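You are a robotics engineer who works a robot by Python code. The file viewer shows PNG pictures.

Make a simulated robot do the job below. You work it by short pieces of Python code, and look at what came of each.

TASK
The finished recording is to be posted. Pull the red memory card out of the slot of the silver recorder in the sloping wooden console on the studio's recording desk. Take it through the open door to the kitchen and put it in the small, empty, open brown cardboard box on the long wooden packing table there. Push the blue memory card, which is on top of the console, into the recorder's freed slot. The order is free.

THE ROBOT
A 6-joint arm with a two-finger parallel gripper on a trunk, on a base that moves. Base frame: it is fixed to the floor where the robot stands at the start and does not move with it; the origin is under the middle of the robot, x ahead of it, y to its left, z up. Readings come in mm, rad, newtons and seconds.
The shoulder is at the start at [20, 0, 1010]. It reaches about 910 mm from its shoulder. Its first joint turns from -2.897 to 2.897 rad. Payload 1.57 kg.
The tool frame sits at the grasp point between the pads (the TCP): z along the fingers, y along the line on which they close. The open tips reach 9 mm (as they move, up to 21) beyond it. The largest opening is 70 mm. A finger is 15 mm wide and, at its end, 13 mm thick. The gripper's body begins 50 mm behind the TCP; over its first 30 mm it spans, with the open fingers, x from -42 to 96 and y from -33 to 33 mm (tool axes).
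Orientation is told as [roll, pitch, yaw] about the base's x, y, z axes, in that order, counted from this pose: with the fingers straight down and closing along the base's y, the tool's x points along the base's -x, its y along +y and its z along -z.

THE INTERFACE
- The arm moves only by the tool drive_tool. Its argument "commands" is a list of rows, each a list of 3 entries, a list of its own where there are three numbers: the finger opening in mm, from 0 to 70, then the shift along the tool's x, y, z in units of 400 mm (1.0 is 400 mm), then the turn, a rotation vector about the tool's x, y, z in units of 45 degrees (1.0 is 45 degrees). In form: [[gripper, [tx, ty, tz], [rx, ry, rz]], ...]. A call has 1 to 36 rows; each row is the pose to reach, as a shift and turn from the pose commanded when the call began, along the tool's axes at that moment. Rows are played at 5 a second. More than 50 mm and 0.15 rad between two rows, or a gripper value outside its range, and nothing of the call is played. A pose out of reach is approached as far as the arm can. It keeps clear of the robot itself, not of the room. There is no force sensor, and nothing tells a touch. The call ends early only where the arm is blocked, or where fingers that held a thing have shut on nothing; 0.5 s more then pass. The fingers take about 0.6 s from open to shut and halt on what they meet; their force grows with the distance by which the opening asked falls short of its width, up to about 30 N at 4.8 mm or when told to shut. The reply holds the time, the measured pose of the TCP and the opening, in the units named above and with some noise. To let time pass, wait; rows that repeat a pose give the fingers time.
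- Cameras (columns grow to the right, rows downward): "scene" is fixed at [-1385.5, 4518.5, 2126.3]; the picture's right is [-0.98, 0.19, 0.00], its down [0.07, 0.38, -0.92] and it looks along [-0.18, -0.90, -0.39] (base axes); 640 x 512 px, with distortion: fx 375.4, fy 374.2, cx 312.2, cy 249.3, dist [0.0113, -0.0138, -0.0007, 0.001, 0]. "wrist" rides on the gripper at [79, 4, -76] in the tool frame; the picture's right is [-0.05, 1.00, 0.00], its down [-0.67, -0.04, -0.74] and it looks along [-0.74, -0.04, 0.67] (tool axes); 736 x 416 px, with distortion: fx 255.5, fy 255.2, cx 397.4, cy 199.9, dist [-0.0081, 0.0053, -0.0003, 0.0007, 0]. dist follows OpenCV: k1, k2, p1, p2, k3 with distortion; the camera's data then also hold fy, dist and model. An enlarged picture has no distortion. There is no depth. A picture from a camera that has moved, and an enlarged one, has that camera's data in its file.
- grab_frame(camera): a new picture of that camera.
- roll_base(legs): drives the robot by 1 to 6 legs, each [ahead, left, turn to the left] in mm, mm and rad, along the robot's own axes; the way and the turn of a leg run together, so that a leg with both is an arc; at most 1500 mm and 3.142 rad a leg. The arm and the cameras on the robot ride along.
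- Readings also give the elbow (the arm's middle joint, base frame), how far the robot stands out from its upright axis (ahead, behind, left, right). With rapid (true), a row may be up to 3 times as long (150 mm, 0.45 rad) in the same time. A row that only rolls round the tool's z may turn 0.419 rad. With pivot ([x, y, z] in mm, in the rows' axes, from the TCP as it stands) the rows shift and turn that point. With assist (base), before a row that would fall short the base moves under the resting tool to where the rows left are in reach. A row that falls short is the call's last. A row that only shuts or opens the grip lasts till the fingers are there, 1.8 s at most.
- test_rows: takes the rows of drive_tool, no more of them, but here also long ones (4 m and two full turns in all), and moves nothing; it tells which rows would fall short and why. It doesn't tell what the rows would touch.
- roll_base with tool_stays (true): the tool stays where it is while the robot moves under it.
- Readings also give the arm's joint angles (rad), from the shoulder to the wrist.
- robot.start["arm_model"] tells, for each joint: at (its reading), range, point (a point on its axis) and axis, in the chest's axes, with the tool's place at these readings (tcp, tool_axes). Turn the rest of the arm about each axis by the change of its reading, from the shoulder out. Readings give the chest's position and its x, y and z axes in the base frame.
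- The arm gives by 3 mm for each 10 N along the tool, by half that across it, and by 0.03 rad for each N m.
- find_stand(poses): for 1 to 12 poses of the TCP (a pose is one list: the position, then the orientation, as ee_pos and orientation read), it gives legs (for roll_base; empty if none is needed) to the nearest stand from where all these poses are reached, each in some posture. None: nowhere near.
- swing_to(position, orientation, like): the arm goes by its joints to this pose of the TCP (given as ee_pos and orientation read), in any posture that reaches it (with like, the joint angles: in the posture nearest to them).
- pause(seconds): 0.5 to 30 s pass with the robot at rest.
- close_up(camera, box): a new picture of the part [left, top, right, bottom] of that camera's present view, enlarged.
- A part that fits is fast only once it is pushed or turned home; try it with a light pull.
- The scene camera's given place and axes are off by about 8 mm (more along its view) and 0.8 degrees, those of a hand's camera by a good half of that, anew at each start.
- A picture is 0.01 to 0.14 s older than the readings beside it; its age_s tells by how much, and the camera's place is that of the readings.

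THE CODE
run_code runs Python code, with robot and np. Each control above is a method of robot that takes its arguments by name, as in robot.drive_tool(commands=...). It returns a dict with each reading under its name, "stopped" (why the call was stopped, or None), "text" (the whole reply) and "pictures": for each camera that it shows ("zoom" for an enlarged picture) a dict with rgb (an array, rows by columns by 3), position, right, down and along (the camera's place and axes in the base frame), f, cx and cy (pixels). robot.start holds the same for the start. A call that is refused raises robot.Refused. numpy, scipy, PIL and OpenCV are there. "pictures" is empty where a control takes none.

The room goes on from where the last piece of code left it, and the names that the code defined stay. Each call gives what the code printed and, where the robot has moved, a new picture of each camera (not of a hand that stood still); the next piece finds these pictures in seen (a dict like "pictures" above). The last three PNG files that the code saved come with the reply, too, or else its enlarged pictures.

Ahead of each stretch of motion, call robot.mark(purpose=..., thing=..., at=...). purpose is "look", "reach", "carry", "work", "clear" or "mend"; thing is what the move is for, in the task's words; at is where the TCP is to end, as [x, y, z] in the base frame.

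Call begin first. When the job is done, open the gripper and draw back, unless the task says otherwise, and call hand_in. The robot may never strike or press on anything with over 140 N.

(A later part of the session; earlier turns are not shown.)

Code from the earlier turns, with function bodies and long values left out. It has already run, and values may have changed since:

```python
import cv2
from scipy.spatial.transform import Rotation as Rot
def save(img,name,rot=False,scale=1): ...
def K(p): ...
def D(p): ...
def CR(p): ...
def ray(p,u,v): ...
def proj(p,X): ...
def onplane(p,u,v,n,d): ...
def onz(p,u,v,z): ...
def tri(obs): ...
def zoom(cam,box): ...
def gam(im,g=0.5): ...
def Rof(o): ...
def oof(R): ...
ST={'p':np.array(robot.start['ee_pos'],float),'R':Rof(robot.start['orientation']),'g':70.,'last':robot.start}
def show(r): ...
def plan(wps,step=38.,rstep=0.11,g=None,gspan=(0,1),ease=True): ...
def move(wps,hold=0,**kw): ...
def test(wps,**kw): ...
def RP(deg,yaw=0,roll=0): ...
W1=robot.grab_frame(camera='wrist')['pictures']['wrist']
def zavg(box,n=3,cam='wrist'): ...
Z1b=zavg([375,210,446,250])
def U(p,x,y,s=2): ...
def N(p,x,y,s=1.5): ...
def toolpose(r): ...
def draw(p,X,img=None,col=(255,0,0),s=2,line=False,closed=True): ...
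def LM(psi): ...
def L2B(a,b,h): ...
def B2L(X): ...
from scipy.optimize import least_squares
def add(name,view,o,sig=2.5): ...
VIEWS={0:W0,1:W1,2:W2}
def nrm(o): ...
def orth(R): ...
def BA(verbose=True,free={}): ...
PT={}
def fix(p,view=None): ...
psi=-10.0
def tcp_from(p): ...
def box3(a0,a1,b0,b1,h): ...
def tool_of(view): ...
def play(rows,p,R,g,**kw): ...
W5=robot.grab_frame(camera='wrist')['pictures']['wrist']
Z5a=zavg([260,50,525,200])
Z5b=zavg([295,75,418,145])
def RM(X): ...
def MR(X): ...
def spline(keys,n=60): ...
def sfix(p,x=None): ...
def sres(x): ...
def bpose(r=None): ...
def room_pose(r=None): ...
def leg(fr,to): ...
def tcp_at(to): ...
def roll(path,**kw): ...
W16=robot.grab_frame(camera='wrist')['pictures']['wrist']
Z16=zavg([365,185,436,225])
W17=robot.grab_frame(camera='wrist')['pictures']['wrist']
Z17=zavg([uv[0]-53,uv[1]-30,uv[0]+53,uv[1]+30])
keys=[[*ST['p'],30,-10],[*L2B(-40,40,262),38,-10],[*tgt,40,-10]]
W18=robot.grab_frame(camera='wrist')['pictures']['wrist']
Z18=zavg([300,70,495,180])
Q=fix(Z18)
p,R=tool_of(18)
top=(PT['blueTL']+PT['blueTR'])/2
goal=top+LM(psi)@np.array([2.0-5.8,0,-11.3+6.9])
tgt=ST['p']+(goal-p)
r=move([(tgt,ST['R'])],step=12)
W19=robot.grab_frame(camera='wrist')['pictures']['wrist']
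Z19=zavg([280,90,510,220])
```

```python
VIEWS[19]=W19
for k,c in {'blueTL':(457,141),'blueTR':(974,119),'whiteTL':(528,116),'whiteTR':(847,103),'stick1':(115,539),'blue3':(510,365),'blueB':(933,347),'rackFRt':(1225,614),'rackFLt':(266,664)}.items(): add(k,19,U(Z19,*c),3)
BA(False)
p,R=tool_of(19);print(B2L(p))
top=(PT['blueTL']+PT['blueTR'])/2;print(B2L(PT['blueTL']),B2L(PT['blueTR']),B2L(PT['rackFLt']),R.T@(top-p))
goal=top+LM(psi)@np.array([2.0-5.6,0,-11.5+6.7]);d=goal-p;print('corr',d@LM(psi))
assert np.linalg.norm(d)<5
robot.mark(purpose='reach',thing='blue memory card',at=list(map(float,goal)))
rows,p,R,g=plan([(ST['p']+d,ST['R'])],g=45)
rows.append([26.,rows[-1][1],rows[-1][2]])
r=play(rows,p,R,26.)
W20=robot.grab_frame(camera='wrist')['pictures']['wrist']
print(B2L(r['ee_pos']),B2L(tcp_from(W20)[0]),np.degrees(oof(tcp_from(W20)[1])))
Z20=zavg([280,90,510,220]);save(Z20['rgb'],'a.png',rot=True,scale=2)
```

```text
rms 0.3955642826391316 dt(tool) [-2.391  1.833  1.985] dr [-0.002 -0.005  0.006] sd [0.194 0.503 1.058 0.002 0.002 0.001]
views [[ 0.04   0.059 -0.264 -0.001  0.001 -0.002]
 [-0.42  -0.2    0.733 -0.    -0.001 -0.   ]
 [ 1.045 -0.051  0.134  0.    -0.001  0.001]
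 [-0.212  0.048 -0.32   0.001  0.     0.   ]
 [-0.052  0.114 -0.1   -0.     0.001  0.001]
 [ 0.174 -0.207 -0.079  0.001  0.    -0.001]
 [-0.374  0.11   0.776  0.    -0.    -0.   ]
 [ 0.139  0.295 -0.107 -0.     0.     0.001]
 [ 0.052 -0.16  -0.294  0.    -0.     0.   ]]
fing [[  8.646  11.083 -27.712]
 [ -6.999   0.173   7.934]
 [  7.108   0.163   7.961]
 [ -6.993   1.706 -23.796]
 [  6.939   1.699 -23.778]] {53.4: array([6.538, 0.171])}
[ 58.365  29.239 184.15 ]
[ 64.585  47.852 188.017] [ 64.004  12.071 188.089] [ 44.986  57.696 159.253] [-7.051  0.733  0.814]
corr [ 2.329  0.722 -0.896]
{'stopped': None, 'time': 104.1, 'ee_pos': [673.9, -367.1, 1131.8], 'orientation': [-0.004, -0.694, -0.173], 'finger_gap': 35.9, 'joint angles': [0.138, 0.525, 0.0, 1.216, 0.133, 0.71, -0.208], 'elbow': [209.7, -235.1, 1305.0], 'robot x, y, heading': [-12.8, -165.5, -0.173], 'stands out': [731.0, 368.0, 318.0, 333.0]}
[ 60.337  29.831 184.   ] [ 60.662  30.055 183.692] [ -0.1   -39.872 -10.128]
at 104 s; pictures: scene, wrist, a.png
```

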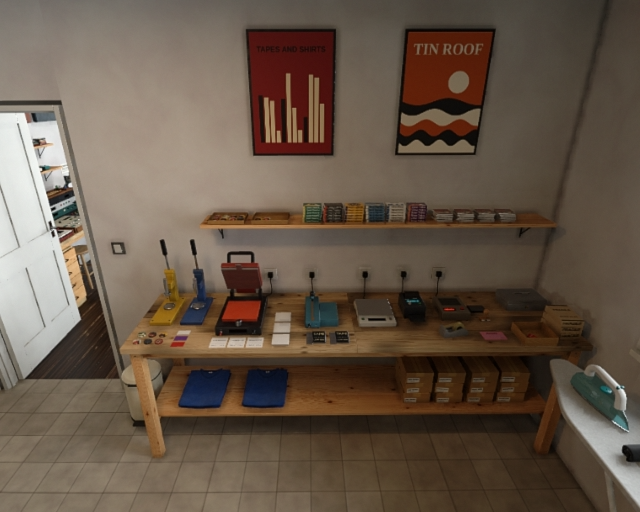

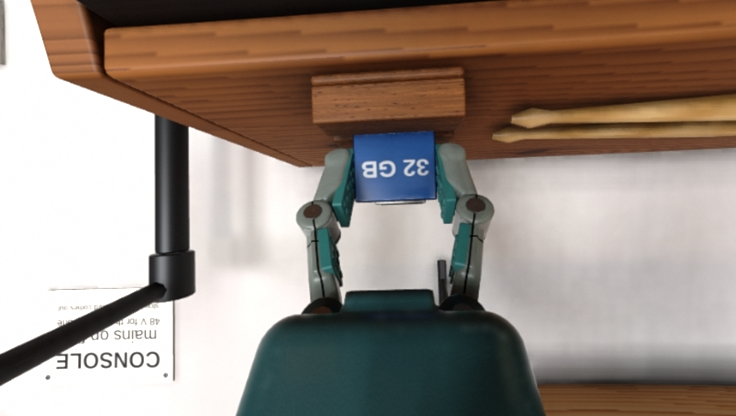

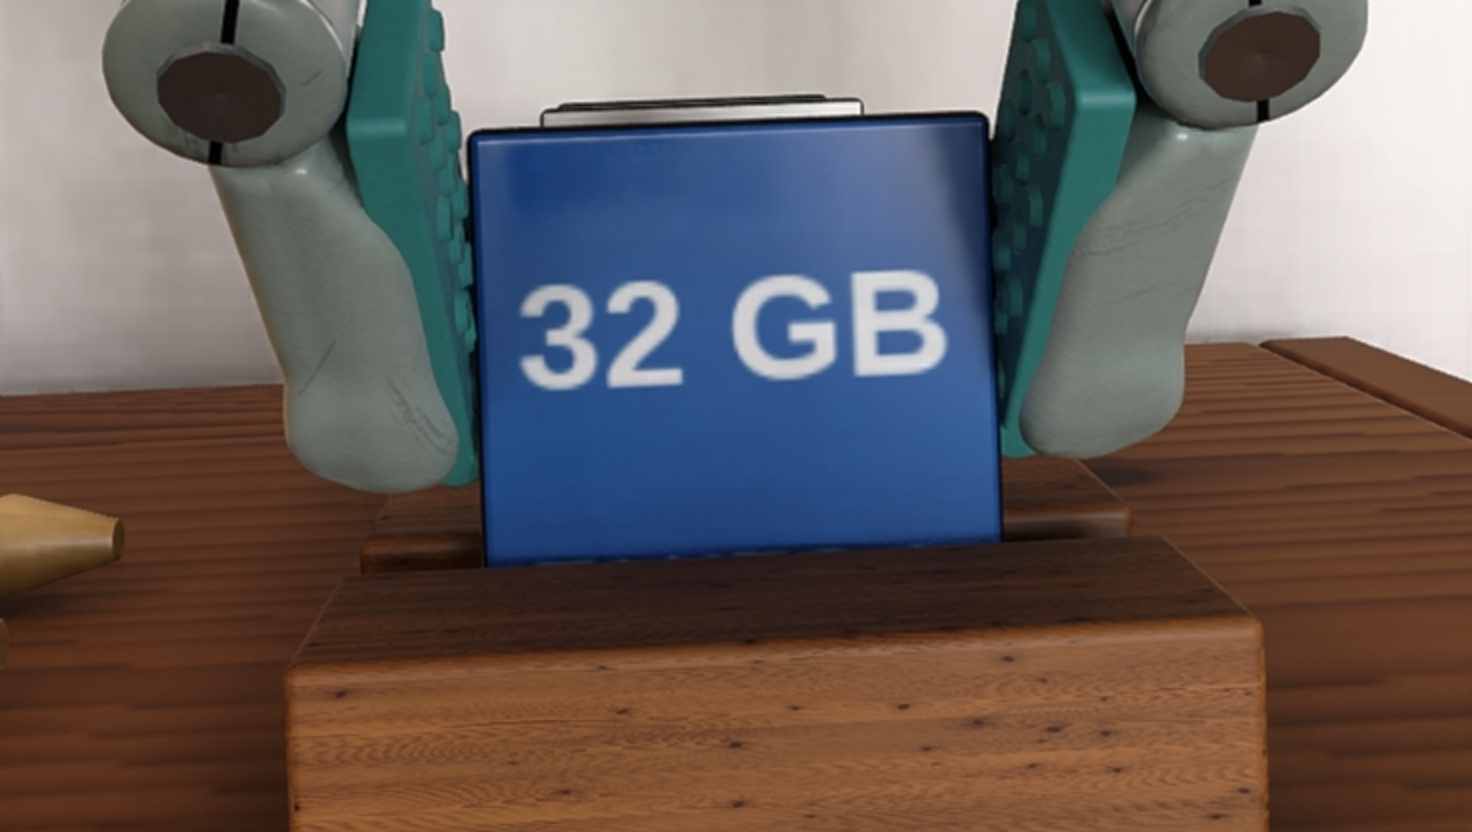

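```python
s0=B2L(ST['p']);print('cmd',s0)
loc=[s0,s0+[0,0,12],s0+[-1,0,25],[25,27,221],[-40,17,200],[-60,8,135],[-50,3,78],[-26,0.5,55],[-4.5,0,47]]
w=spline([[*L2B(*l),40,-10] for l in loc[2:]],n=50)
rows1,p1,R1,_=plan([(L2B(*loc[2]),RP(40,-10))],step=8,ease=False)
def rows_of(poses,g):
    return [[float(g),list(map(float,ST['R'].T@(p-ST['p'])/400)),list(map(float,Rot.from_matrix(ST['R'].T@R).as_rotvec()/(np.pi/4)))] for p,R in poses]
Pw=np.array([L2B(*loc[2])]+[x[0] for x in w]);cum=np.r_[0,np.cumsum(np.linalg.norm(np.diff(Pw,axis=0),axis=1))]
st=np.array([14,22,28,30,30,30,30,28,25,21,16,11,7,4.]);s=np.cumsum(st)/st.sum()*cum[-1]
poses=[(L2B(*(s0+[0,0,h])),RP(40,-10)) for h in (3,9,17)]+[(Pw[0],RP(40,-10))]+[(np.array([np.interp(x,cum,Pw[:,j]) for j in range(3)]),RP(40,-10)) for x in s]
rows=rows_of(poses,26);t=robot.test_rows(commands=rows);print(t['text'])
assert 'every row is in reach' in t['text']
robot.mark(purpose='carry',thing='blue memory card',at=list(map(float,poses[-1][0])))
r=play(rows,*poses[-1],26.)
W21=robot.grab_frame(camera='wrist')['pictures']['wrist']
print(B2L(r['ee_pos']),B2L(tcp_from(W21)[0]),np.degrees(oof(tcp_from(W21)[1])))
Z21=zavg([280,90,510,220]);save(gam(Z21['rgb'],.7),'a.png',rot=True,scale=2)
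Z21b=zavg([290,15,502,135]);save(gam(Z21b['rgb'],.5),'b.png',rot=True,scale=2)
```

```text
cmd [ 60.793  30.762 181.898]
every row is in reach
{'stopped': None, 'time': 108.0, 'ee_pos': [606.3, -387.3, 994.8], 'orientation': [-0.003, -0.694, -0.173], 'finger_gap': 35.9, 'joint angles': [0.215, 0.478, 0.0, 1.695, 0.45, 0.314, -0.597], 'elbow': [188.8, -244.2, 1314.2], 'robot x, y, heading': [-12.8, -165.5, -0.173], 'stands out': [667.0, 368.0, 318.0, 333.0]}
[-2.729 -1.801 47.   ] [-2.956 -0.624 47.284] [ -0.099 -39.816 -10.057]
at 108 s; pictures: scene, wrist, a.png, b.png
```

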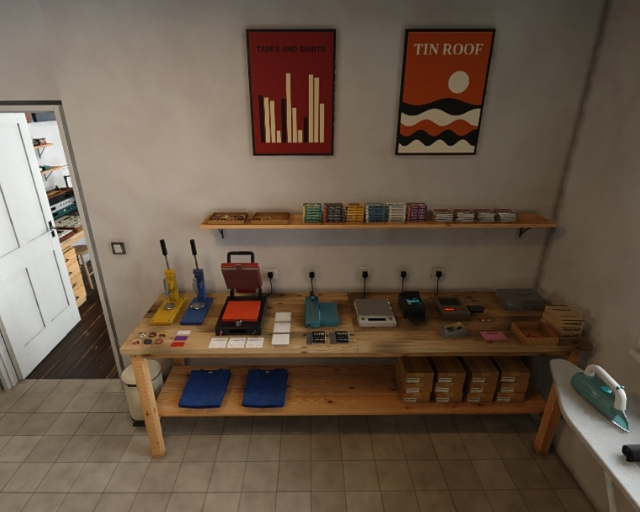

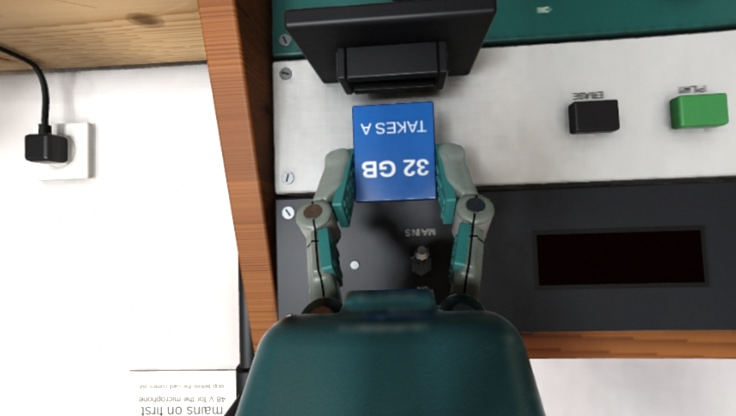

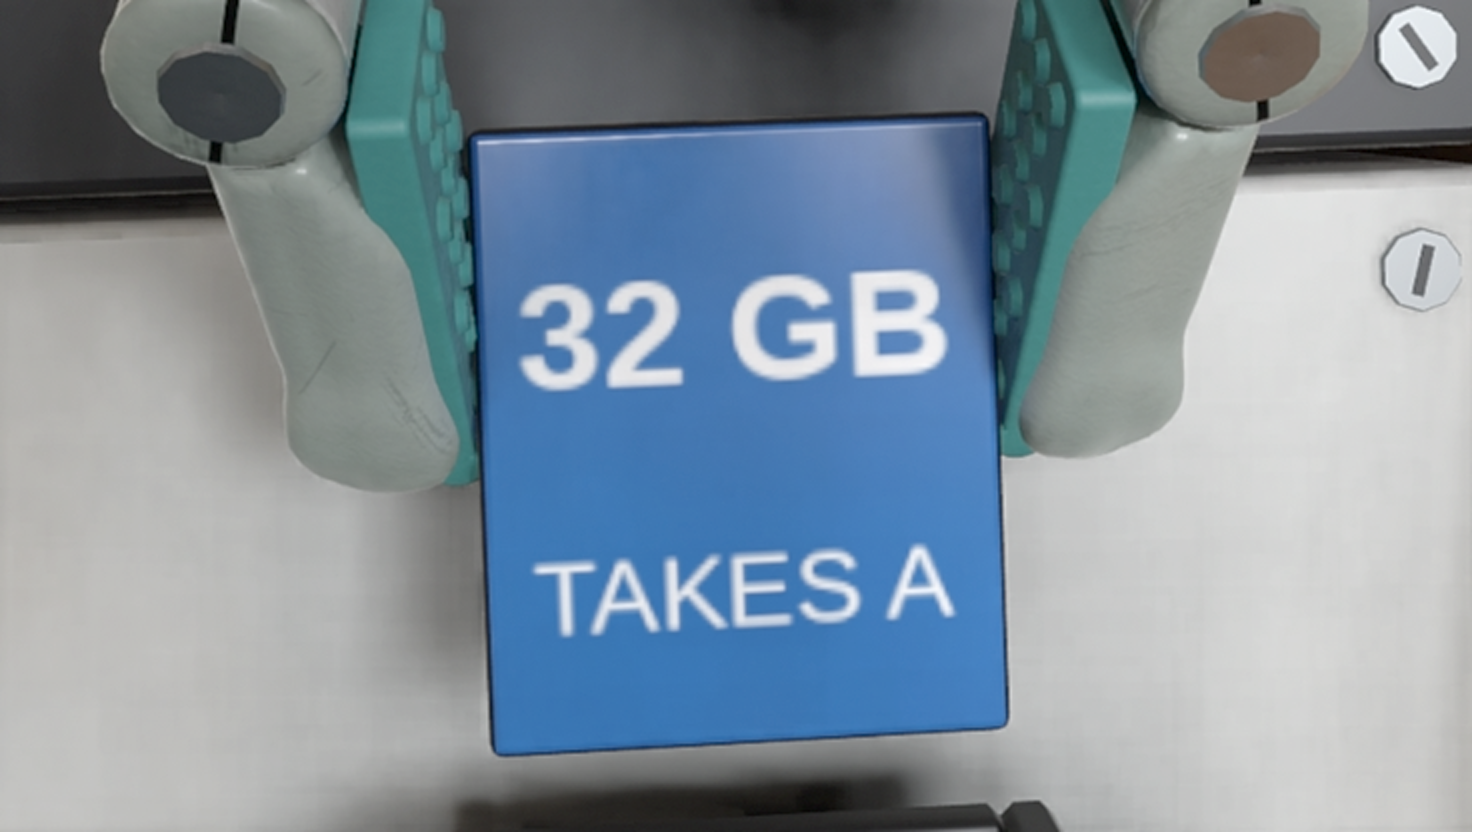

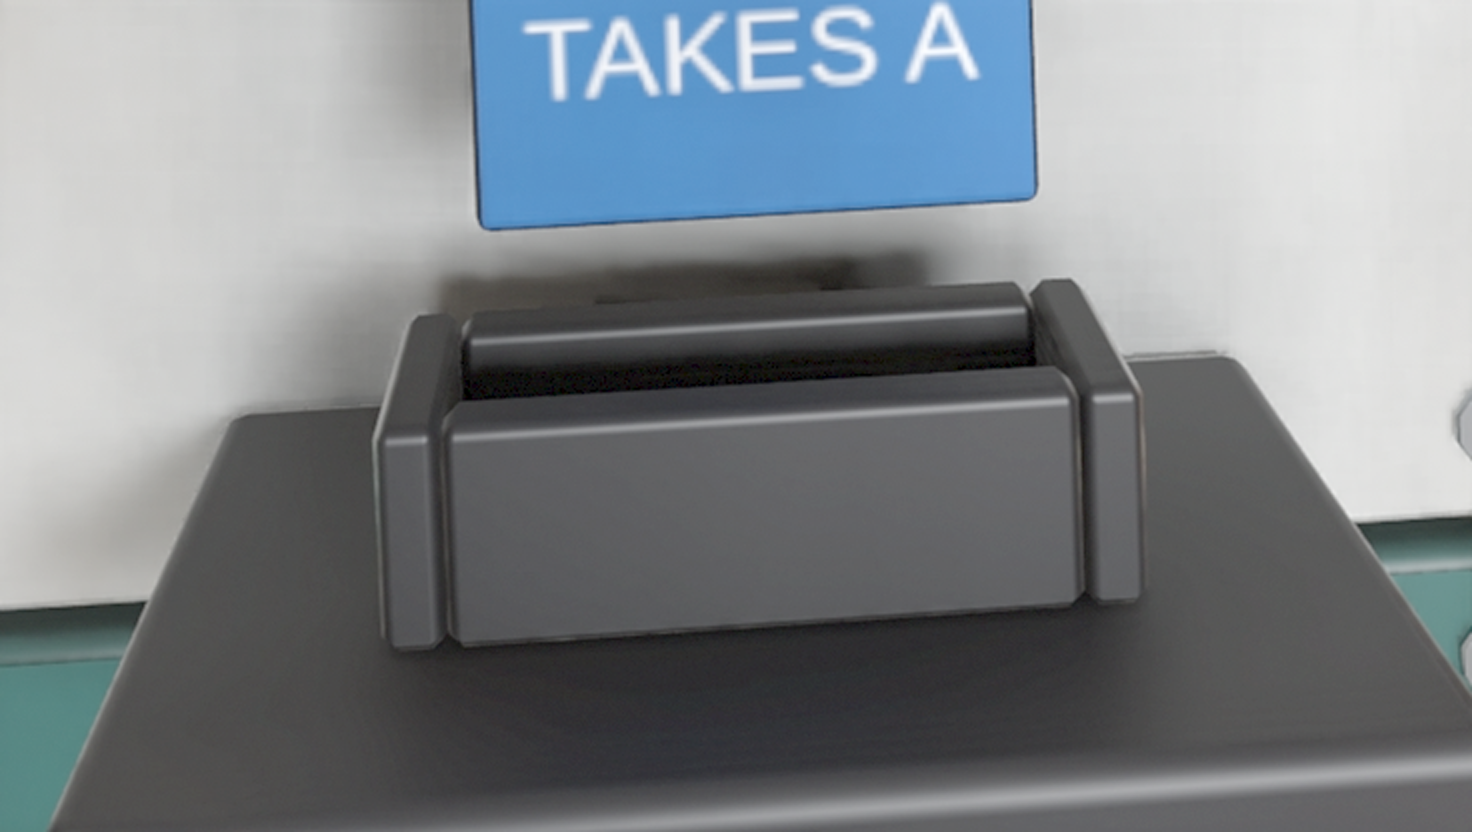

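```python
VIEWS[21]=W21;VIEWS[20]=W20
for k,c in {'whiteTL':(541,113),'whiteTR':(863,100),'stick1':(125,539),'rackFRt':(1263,620),'rackFLt':(286,671),'blueTL':(467,134),'blueTR':(990,114)}.items(): add(k,20,U(Z20,*c),3)
for k,c in {'slotFR':(1142,391),'slotFRb':(1143,600),'slotBR':(1074,278),'slotFLb':(386,651),'plateBR':(1240,357)}.items(): add(k,21,U(Z21b,*c),4)
for k,c in {'screwT2':(1417,47),'screwS':(1422,269)}.items(): add(k,21,U(Z21,*c),2.5)
for k,c in {'screw1':(285.5,73.5),'eraseBL':(617.5,99.5),'playBL':(727,93),'ON2':(543.5,9),'led':(354.5,265)}.items(): add(k,21,(W21,*c),2)
BA(False)
p,R=tool_of(21);print('tool',B2L(p),np.degrees(oof(R)))
p20,R20=tool_of(20)
for k in ['blueTL','blueTR']: print(k,'now',B2L(p+R@R20.T@(PT[k]-p20)))
for k in ['slotFR','slotBR','slotFRb','slotFLb']: print(k,B2L(PT[k]))
Qb=fix(Z21b,21);zt=(PT['slotFR'][2]+PT['slotBR'][2])/2
for n,c in {'FL':(373,434),'FR':(1142,391),'BL':(413,316),'BR':(1074,278),'inBL':(465,340),'inBR':(1031,306),'inFL':(455,401),'inFR':(1062,365)}.items(): print(n,B2L(onz(*U(Qb,*c),zt)))
Qa=fix(Z21,21)
def cardpose(Q,cs,w=35.9,h=42.8):
    uv=np.array([U(Q,*c)[1:] for c in cs]);M=np.array([[0,w/2,h],[0,-w/2,h],[0,-w/2,0],[0,w/2,0]])
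    f=lambda x:(proj(Q,np.array([L2B(*m) for m in M@Rot.from_rotvec(x[3:]).as_matrix().T+x[:3]]))-uv).ravel()
    s=least_squares(f,[0,0,8,0,0,0.]);print('front-bottom centre',s.x[:3],'rot deg',np.degrees(s.x[3:]),'res',s.fun)
cardpose(Qa,[(467,132),(990,112),(1010,727),(492,757)])
```

```text
rms 0.431613142251958 dt(tool) [-2.42   1.835  1.98 ] dr [-0.002 -0.005  0.007] sd [0.188 0.502 1.042 0.002 0.002 0.001]
views [[ 0.042  0.053 -0.256 -0.001  0.001 -0.002]
 [-0.39  -0.17   0.743 -0.    -0.001 -0.   ]
 [ 1.249 -0.089  0.085  0.    -0.     0.001]
 [-0.014 -0.004 -0.414  0.001  0.001  0.   ]
 [-0.056  0.119 -0.101 -0.001  0.001  0.001]
 [ 0.208 -0.213 -0.083  0.001  0.    -0.001]
 [-0.227  0.07   0.702  0.    -0.    -0.001]
 [ 0.181  0.286 -0.082 -0.001  0.     0.   ]
 [ 0.144 -0.216 -0.277 -0.    -0.    -0.   ]
 [-0.6   -0.123  0.036 -0.    -0.    -0.   ]
 [-0.06   0.319  0.047  0.001 -0.001  0.002]]
fing [[  8.64   11.064 -27.741]
 [ -7.016   0.167   7.907]
 [  7.088   0.156   7.935]
 [ -6.992   1.692 -23.829]
 [  6.935   1.684 -23.811]] {53.4: array([6.533, 0.173])}
tool [-3.525 -0.88  47.333] [ -0.099 -39.823 -10.074]
blueTL now [ 0.402 16.411 51.649]
blueTR now [  0.209 -19.382  51.675]
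slotFR [ -5.703 -23.225  -0.395]
slotBR [  9.392 -23.075  -0.316]
slotFRb [ -6.033 -23.011 -13.082]
slotFLb [ -6.116  22.737 -13.103]
FL [-5.273 23.107 -0.355]
FR [ -5.791 -23.393  -0.355]
BL [ 9.819 22.657 -0.355]
BR [  9.694 -23.059  -0.355]
inBL [ 5.908 18.729 -0.355]
inBR [  5.96  -19.203  -0.355]
inFL [-1.974 18.566 -0.355]
inFR [ -2.101 -19.367  -0.355]
front-bottom centre [ 0.82  -0.982  9.05 ] rot deg [0.099 0.793 0.449] res [ 0.033  0.032  0.019 -0.154 -0.164  0.092  0.109  0.029]
at 108 s; pictures: none, as the robot has not moved
```

```python
tgt=ST['p']+LM(psi)@np.array([-0.1,0.7,-7.8])
robot.mark(purpose='carry',thing='blue memory card',at=list(map(float,tgt)))
r=move([(tgt,ST['R'])],step=3.0,ease=False)
def look(tag):
    W=robot.grab_frame(camera='wrist')['pictures']['wrist']
    print('cmd',B2L(ST['p']),'read',B2L(ST['last']['ee_pos']),B2L(tcp_from(W)[0]),np.degrees(oof(tcp_from(W)[1])))
    Za=zavg([280,90,510,220]);save(gam(Za['rgb'],.7),'a.png',rot=True,scale=2)
    Zb=zavg([290,40,502,160]);save(gam(Zb['rgb'],.5),'b.png',rot=True,scale=2)
    return W,Za,Zb
W22,Z22,Z22b=look(22)
```

```text
{'stopped': None, 'time': 109.1, 'ee_pos': [604.1, -385.5, 988.2], 'orientation': [-0.003, -0.694, -0.173], 'finger_gap': 35.9, 'joint angles': [0.215, 0.482, 0.0, 1.707, 0.475, 0.298, -0.623], 'elbow': [193.1, -246.1, 1314.5], 'robot x, y, heading': [-12.8, -165.5, -0.173], 'stands out': [666.0, 368.0, 318.0, 333.0]}
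cmd [-4.6  0.7 39.2] read [-5.208 -0.411 40.4  ] [-5.175  0.342 39.537] [ -0.088 -39.792 -10.1  ]
at 109 s; pictures: scene, wrist, a.png, b.png
```

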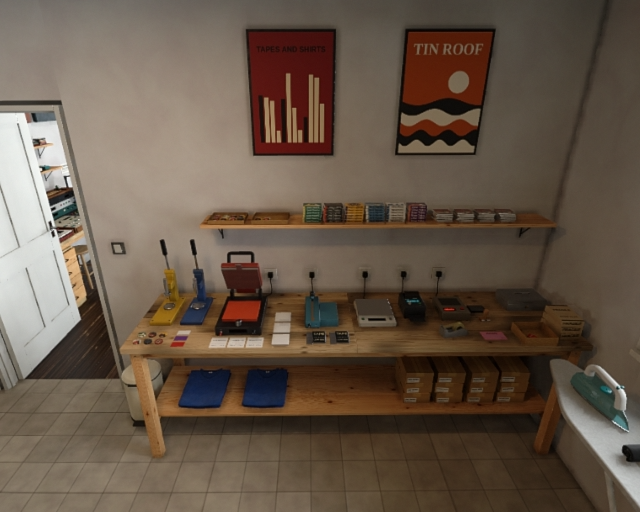

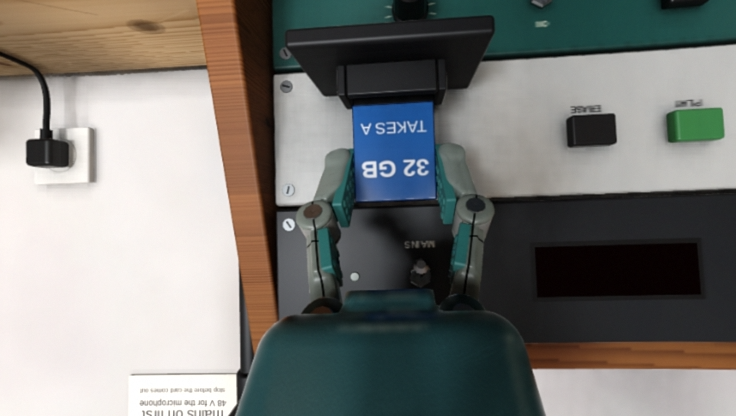

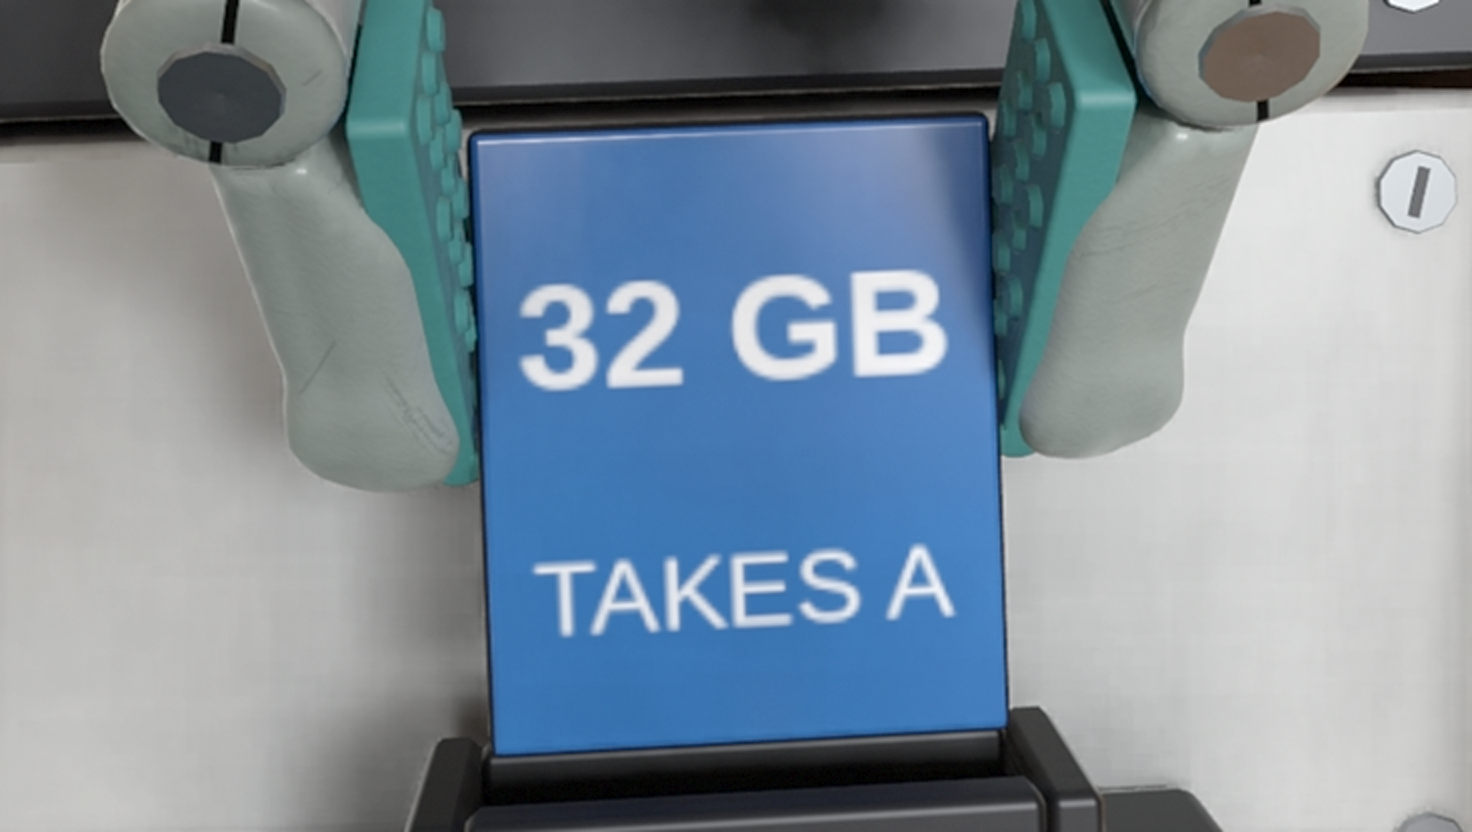

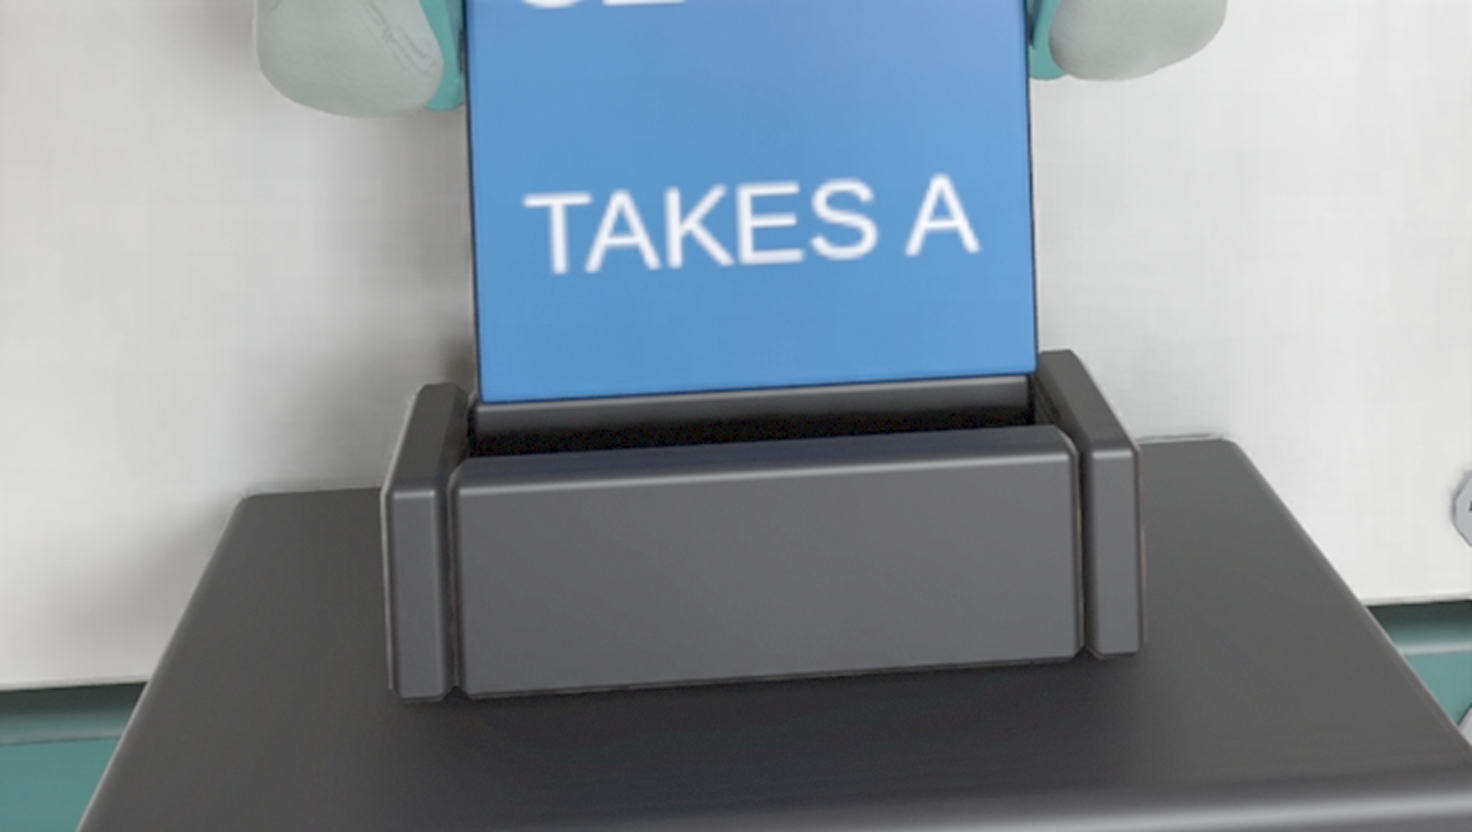

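```python
VIEWS[22]=W22
for k,c in {'slotFR':(1140,448),'slotFRb':(1142,652),'slotBR':(1074,349),'slotFLb':(393,700),'plateBR':(1238,439)}.items(): add(k,22,U(Z22b,*c),4)
add('screwS',22,U(Z22,1417,192),2.5)
for k,c in {'screw1':(286.5,86.5),'screwT2':(288.5,225),'eraseBL':(614.5,113.5),'playBL':(723,108),'ON2':(541.5,23.5),'led':(354.5,276.5)}.items(): add(k,22,(W22,*c),2)
import io,contextlib
with contextlib.redirect_stdout(io.StringIO()): BA(False)
p,R=tool_of(22);print('tool',B2L(p),B2L(tool_of(21)[0]))
Qb=fix(Z22b,22);zt=(PT['slotFR'][2]+PT['slotBR'][2])/2
cs=np.array([B2L(onz(*U(Qb,*c),zt)) for c in [(381,489),(1140,448),(421,384),(1074,349)]]);print(cs,cs.mean(0))
cardpose(fix(Z22,22),[(467,132),(990,112),(1010,727),(492,757)])
```

```text
tool [-5.094 -0.196 40.614] [-3.493 -0.791 47.171]
[[ -5.441  23.214  -0.569]
 [ -5.911 -23.175  -0.569]
 [ 10.103  22.721  -0.569]
 [  9.834 -22.989  -0.569]] [ 2.146 -0.057 -0.569]
front-bottom centre [-0.655 -0.315  2.308] rot deg [0.084 0.791 0.422] res [ 0.033  0.032  0.019 -0.154 -0.164  0.092  0.109  0.029]
at 109 s; pictures: none, as the robot has not moved
```

```python
t1=ST['p']+LM(psi)@np.array([0.8,0.1,-1.5]);tgt=ST['p']+LM(psi)@np.array([0.9,0.1,-8])
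robot.mark(purpose='work',thing='blue memory card',at=list(map(float,tgt)))
poses=[(t1,ST['R']),((t1+tgt)/2,ST['R']),(tgt,ST['R'])]
r=play(rows_of(poses,26),*poses[-1],26.)
W23,Z23,Z23b=look(23)
```

```text
{'stopped': None, 'time': 110.0, 'ee_pos': [605.8, -386.4, 979.5], 'orientation': [-0.004, -0.694, -0.173], 'finger_gap': 35.9, 'joint angles': [0.215, 0.497, 0.0, 1.709, 0.501, 0.283, -0.651], 'elbow': [196.2, -247.8, 1311.5], 'robot x, y, heading': [-12.8, -165.5, -0.173], 'stands out': [667.0, 368.0, 318.0, 333.0]}
cmd [-3.7  0.8 31.2] read [-3.377 -1.002 31.7  ] [-3.566 -0.509 31.784] [ -0.071 -39.921 -10.066]
at 110 s; pictures: scene, wrist, a.png, b.png
```

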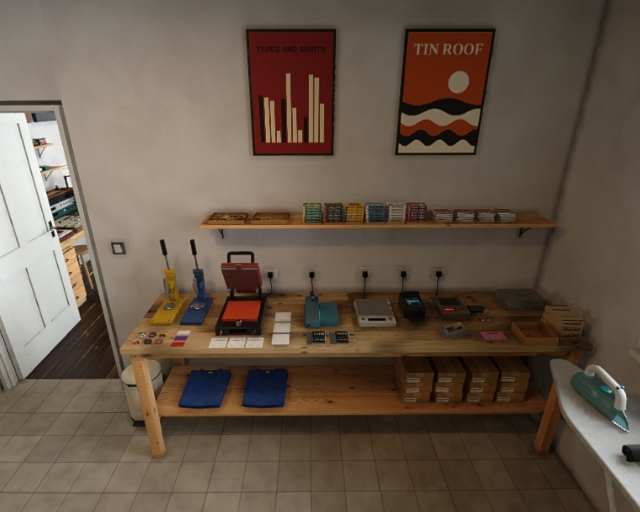

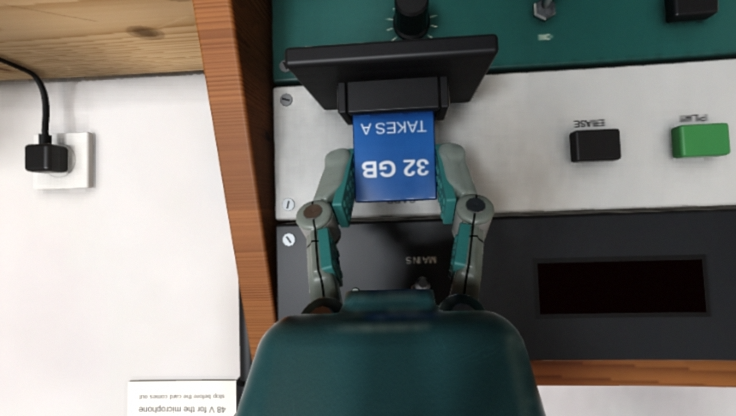

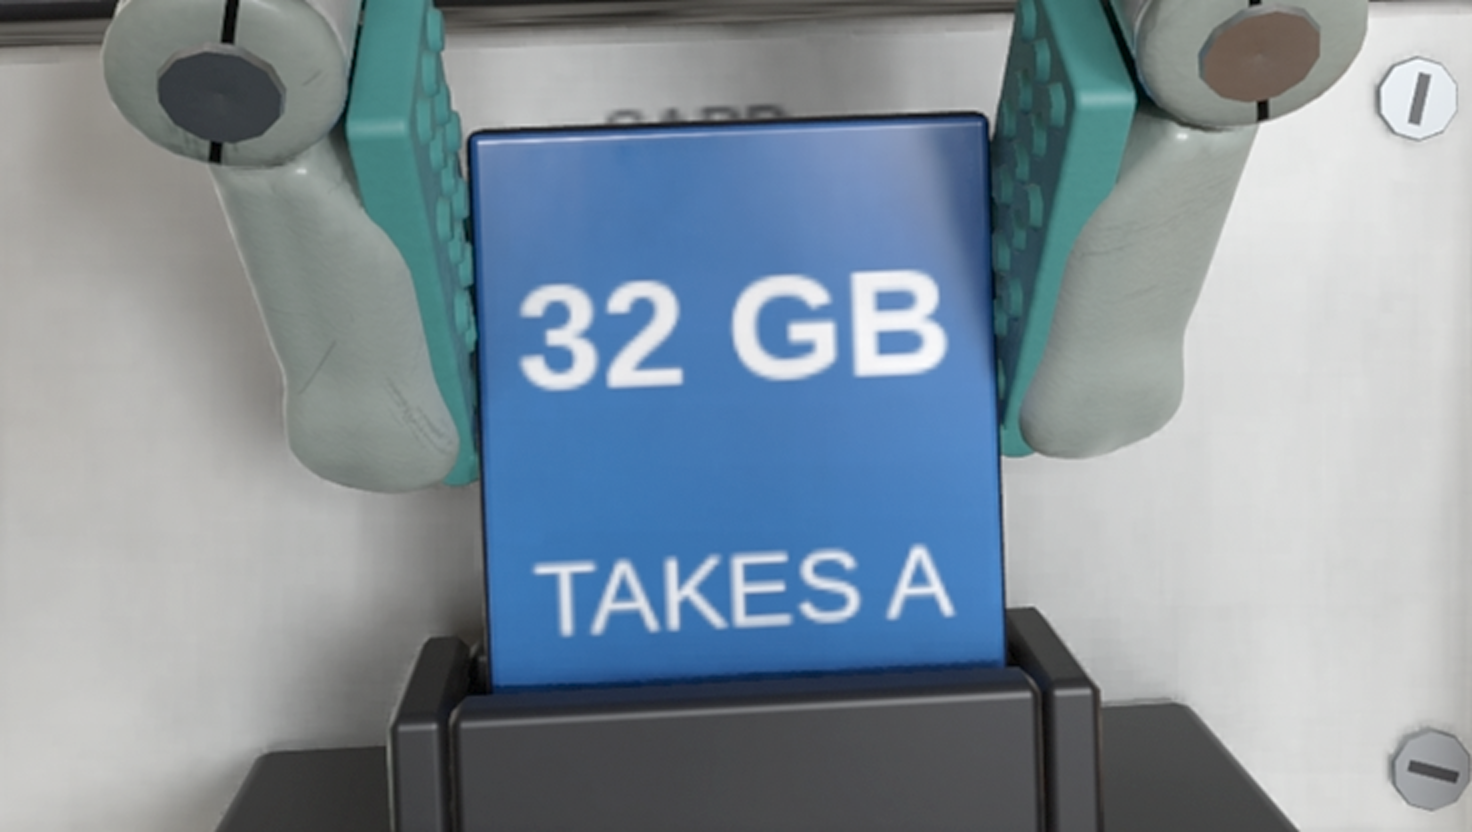

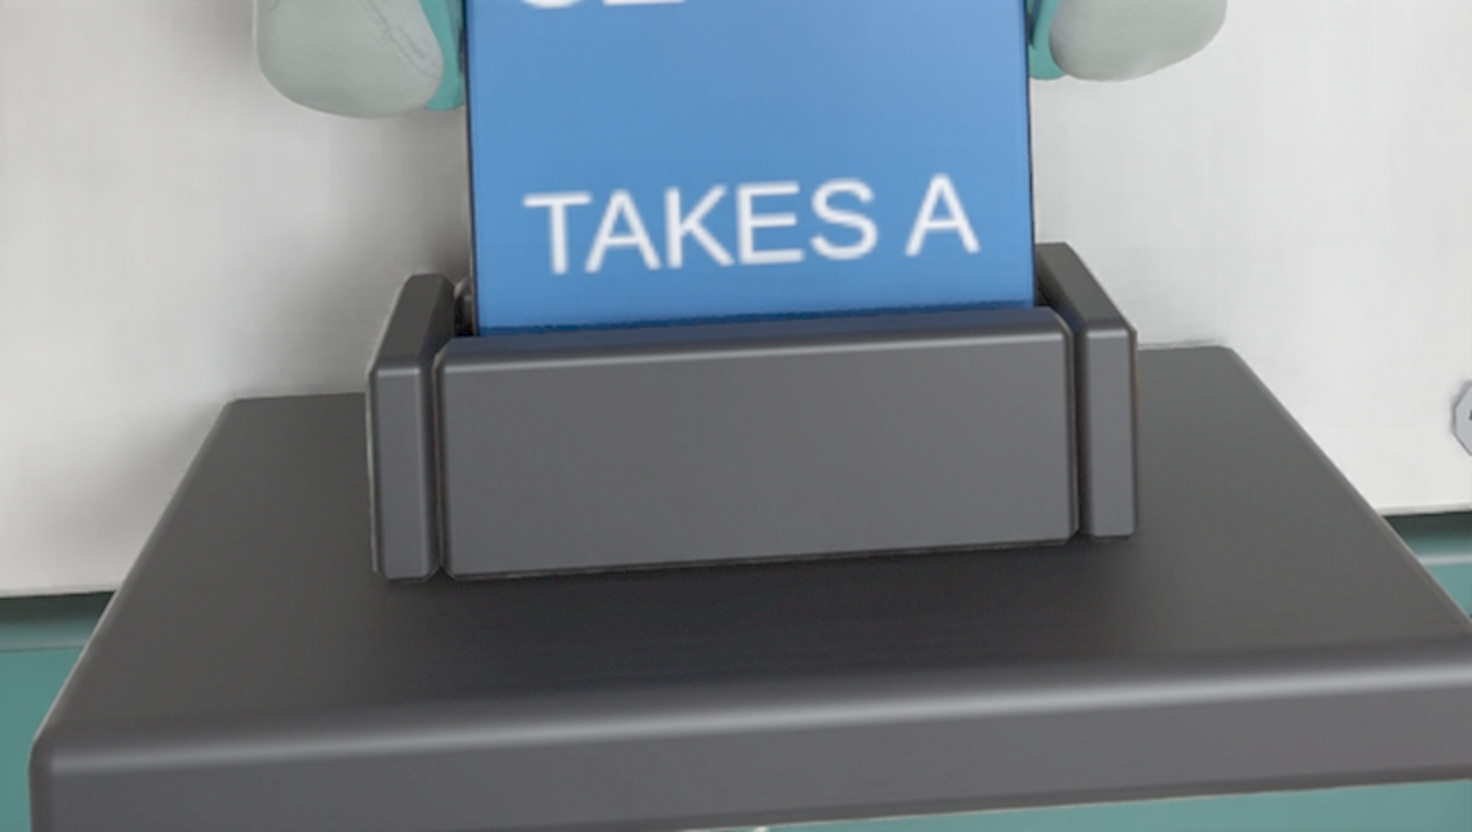

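```python
poses=[(L2B(*l),ST['R']) for l in [(-3.8,0.9,28),(-3.8,0.9,25),(-3.3,0.9,22),(-2.7,0.9,19.5)]]
robot.mark(purpose='work',thing='blue memory card',at=list(map(float,L2B(-3.8,0,24.5))))
r=play(rows_of(poses,26),*poses[-1],26.)
W24,Z24,Z24b=look(24)
```

```text
{'stopped': None, 'time': 111.1, 'ee_pos': [607.0, -385.4, 971.3], 'orientation': [-0.003, -0.698, -0.173], 'finger_gap': 35.9, 'joint angles': [0.213, 0.511, 0.0, 1.714, 0.543, 0.264, -0.693], 'elbow': [201.4, -247.8, 1305.3], 'robot x, y, heading': [-12.8, -165.5, -0.173], 'stands out': [668.0, 368.0, 318.0, 333.0]}
cmd [-2.7  0.9 19.5] read [-2.369  0.191 23.5  ] [-2.86   0.169 23.136] [  0.03  -39.951 -10.111]
at 111 s; pictures: scene, wrist, a.png, b.png
```

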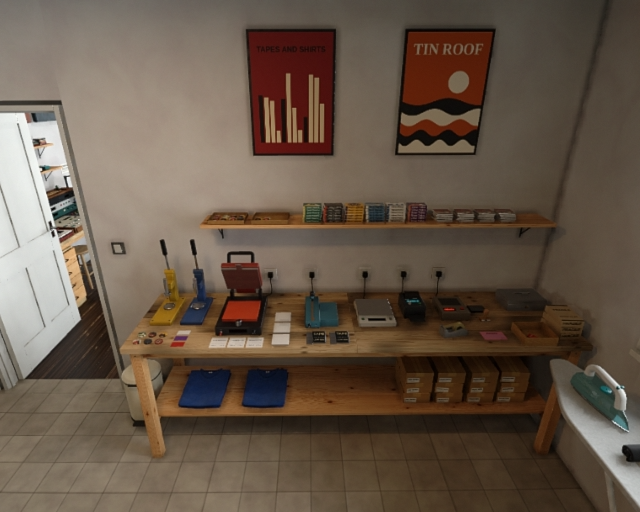

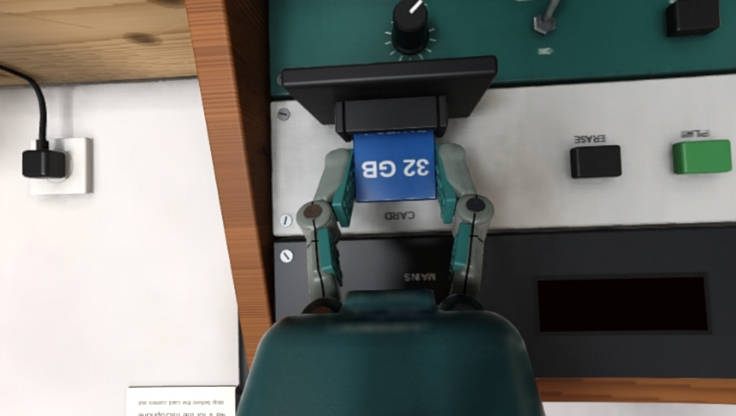

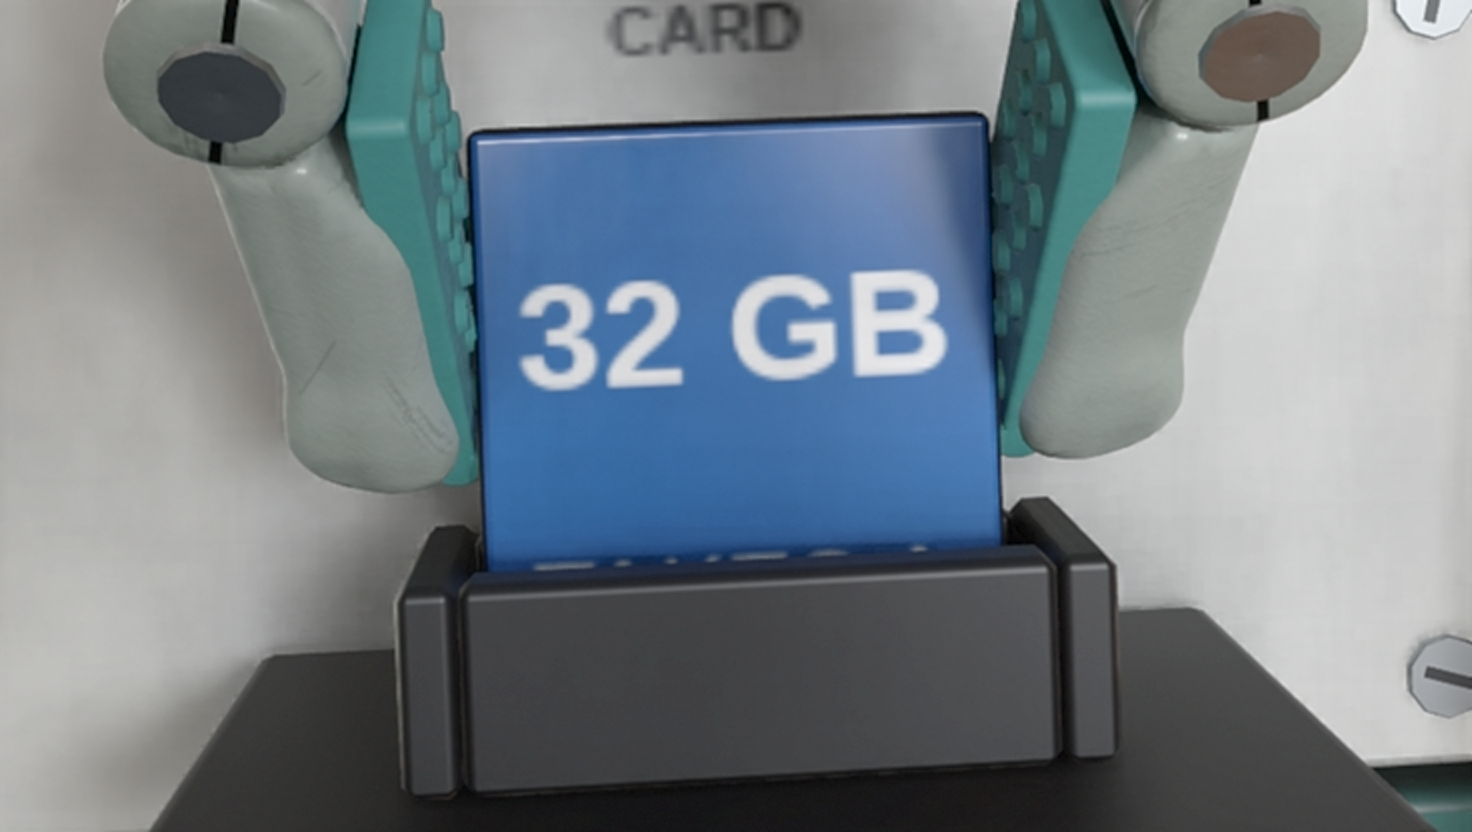

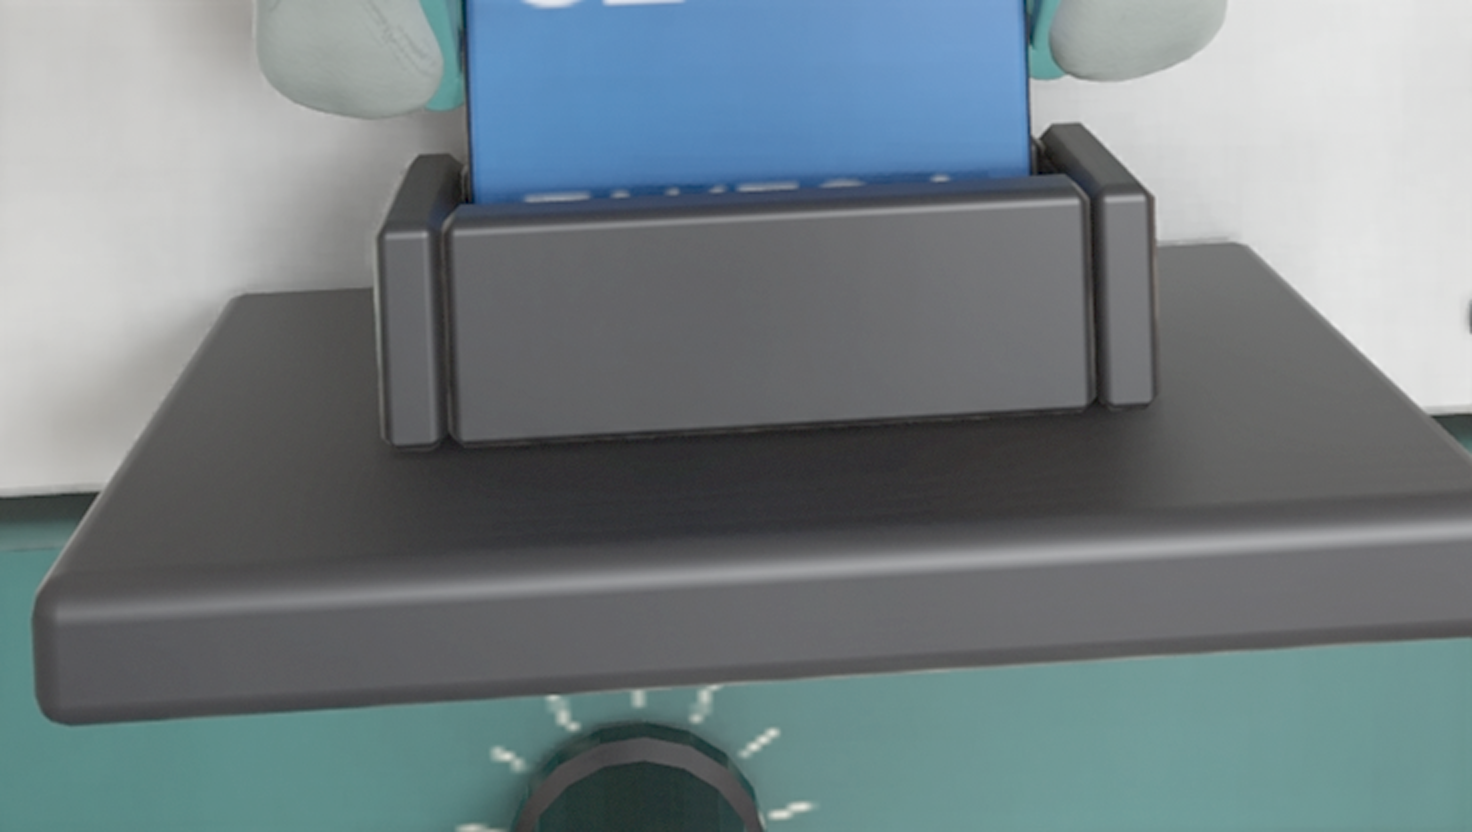

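```python
VIEWS[24]=W24;VIEWS[23]=W23
for k,c in {'slotFR':(1154,195),'slotFRb':(1154,403),'slotBR':(1083,122),'slotFLb':(386,450),'plateBR':(1246,244),'plateFLb':(48,722)}.items(): add(k,24,U(Z24b,*c),4)
add('screw1',24,U(Z24,1448,676),2.5);add('CARD',24,U(Z24,705,29),4)
for k,c in {'screwS':(286.5,220),'screwT2':(286.5,256),'eraseBL':(619.5,145),'playBL':(730.5,140),'ON2':(545,51)}.items(): add(k,24,(W24,*c),2)
for k,c in {'slotFR':(1136,330),'slotFRb':(1137,534),'slotBR':(1067,242),'slotFLb':(378,580),'plateBR':(1232,347)}.items(): add(k,23,U(Z23b,*c),4)
add('screw1',23,U(Z23,1431,769),2.5);add('screwS',23,U(Z23,1418,98),2.5)
for k,c in {'screwT2':(288.5,239.5),'eraseBL':(619,128.5),'playBL':(729,123),'ON2':(545,37)}.items(): add(k,23,(W23,*c),2)
with contextlib.redirect_stdout(io.StringIO()): BA(False)
print([B2L(tool_of(v)[0]) for v in (21,22,23,24)],B2L(PT['slotFRb']),B2L(PT['slotFR']))
cardpose(fix(Z24,24),[(467,132),(990,112),(1010,727),(492,757)])
def track(A,B,box):
    g=lambda Z:cv2.resize(cv2.cvtColor(gam(Z['rgb'],.6)[::-1,::-1].copy(),cv2.COLOR_RGB2GRAY),None,fx=2,fy=2,interpolation=cv2.INTER_CUBIC)
    x0,y0,x1,y1=box;m=cv2.matchTemplate(g(B),g(A)[y0:y1,x0:x1],cv2.TM_CCOEFF_NORMED);_,v,_,l=cv2.minMaxLoc(m);return (l[0]-x0,l[1]-y0),round(v,3)
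poses=[(L2B(*l),ST['R']) for l in [(-3.2,0.9,22.5),(-3.5,0.9,24.7)]]
robot.mark(purpose='work',thing='blue memory card',at=list(map(float,L2B(-3.5,0,24.7))))
r=play(rows_of(poses,26),*poses[-1],26.)
W25,Z25,Z25b=look(25)
print('slot px (15/mm)',track(Z24,Z25,(380,590,1130,780)),'card',track(Z24,Z25,(500,250,960,400)))
```

```text
[array([-3.464, -0.773, 46.931]), array([-5.076, -0.177, 40.357]), array([-3.691, -0.677, 32.23 ]), array([-2.732,  0.312, 23.806])] [ -5.526 -22.963 -13.731] [ -5.023 -23.292  -1.176]
front-bottom centre [  1.928   0.258 -14.528] rot deg [0.178 0.651 0.487] res [ 0.033  0.032  0.019 -0.154 -0.164  0.092  0.109  0.029]
{'stopped': None, 'time': 111.8, 'ee_pos': [605.4, -385.5, 974.4], 'orientation': [-0.003, -0.695, -0.174], 'finger_gap': 35.9, 'joint angles': [0.215, 0.506, 0.0, 1.714, 0.525, 0.271, -0.675], 'elbow': [201.2, -247.9, 1309.6], 'robot x, y, heading': [-12.9, -165.5, -0.173], 'stands out': [667.0, 368.0, 318.0, 333.0]}
cmd [-3.5  0.9 24.7] read [-3.928 -0.185 26.6  ] [-2.933 -0.306 26.752] [ -0.083 -39.8   -10.118]
slot px (15/mm) ((-8, 29), 0.879) card ((0, 0), 1.0)
at 112 s; pictures: scene, wrist, a.png, b.png
```

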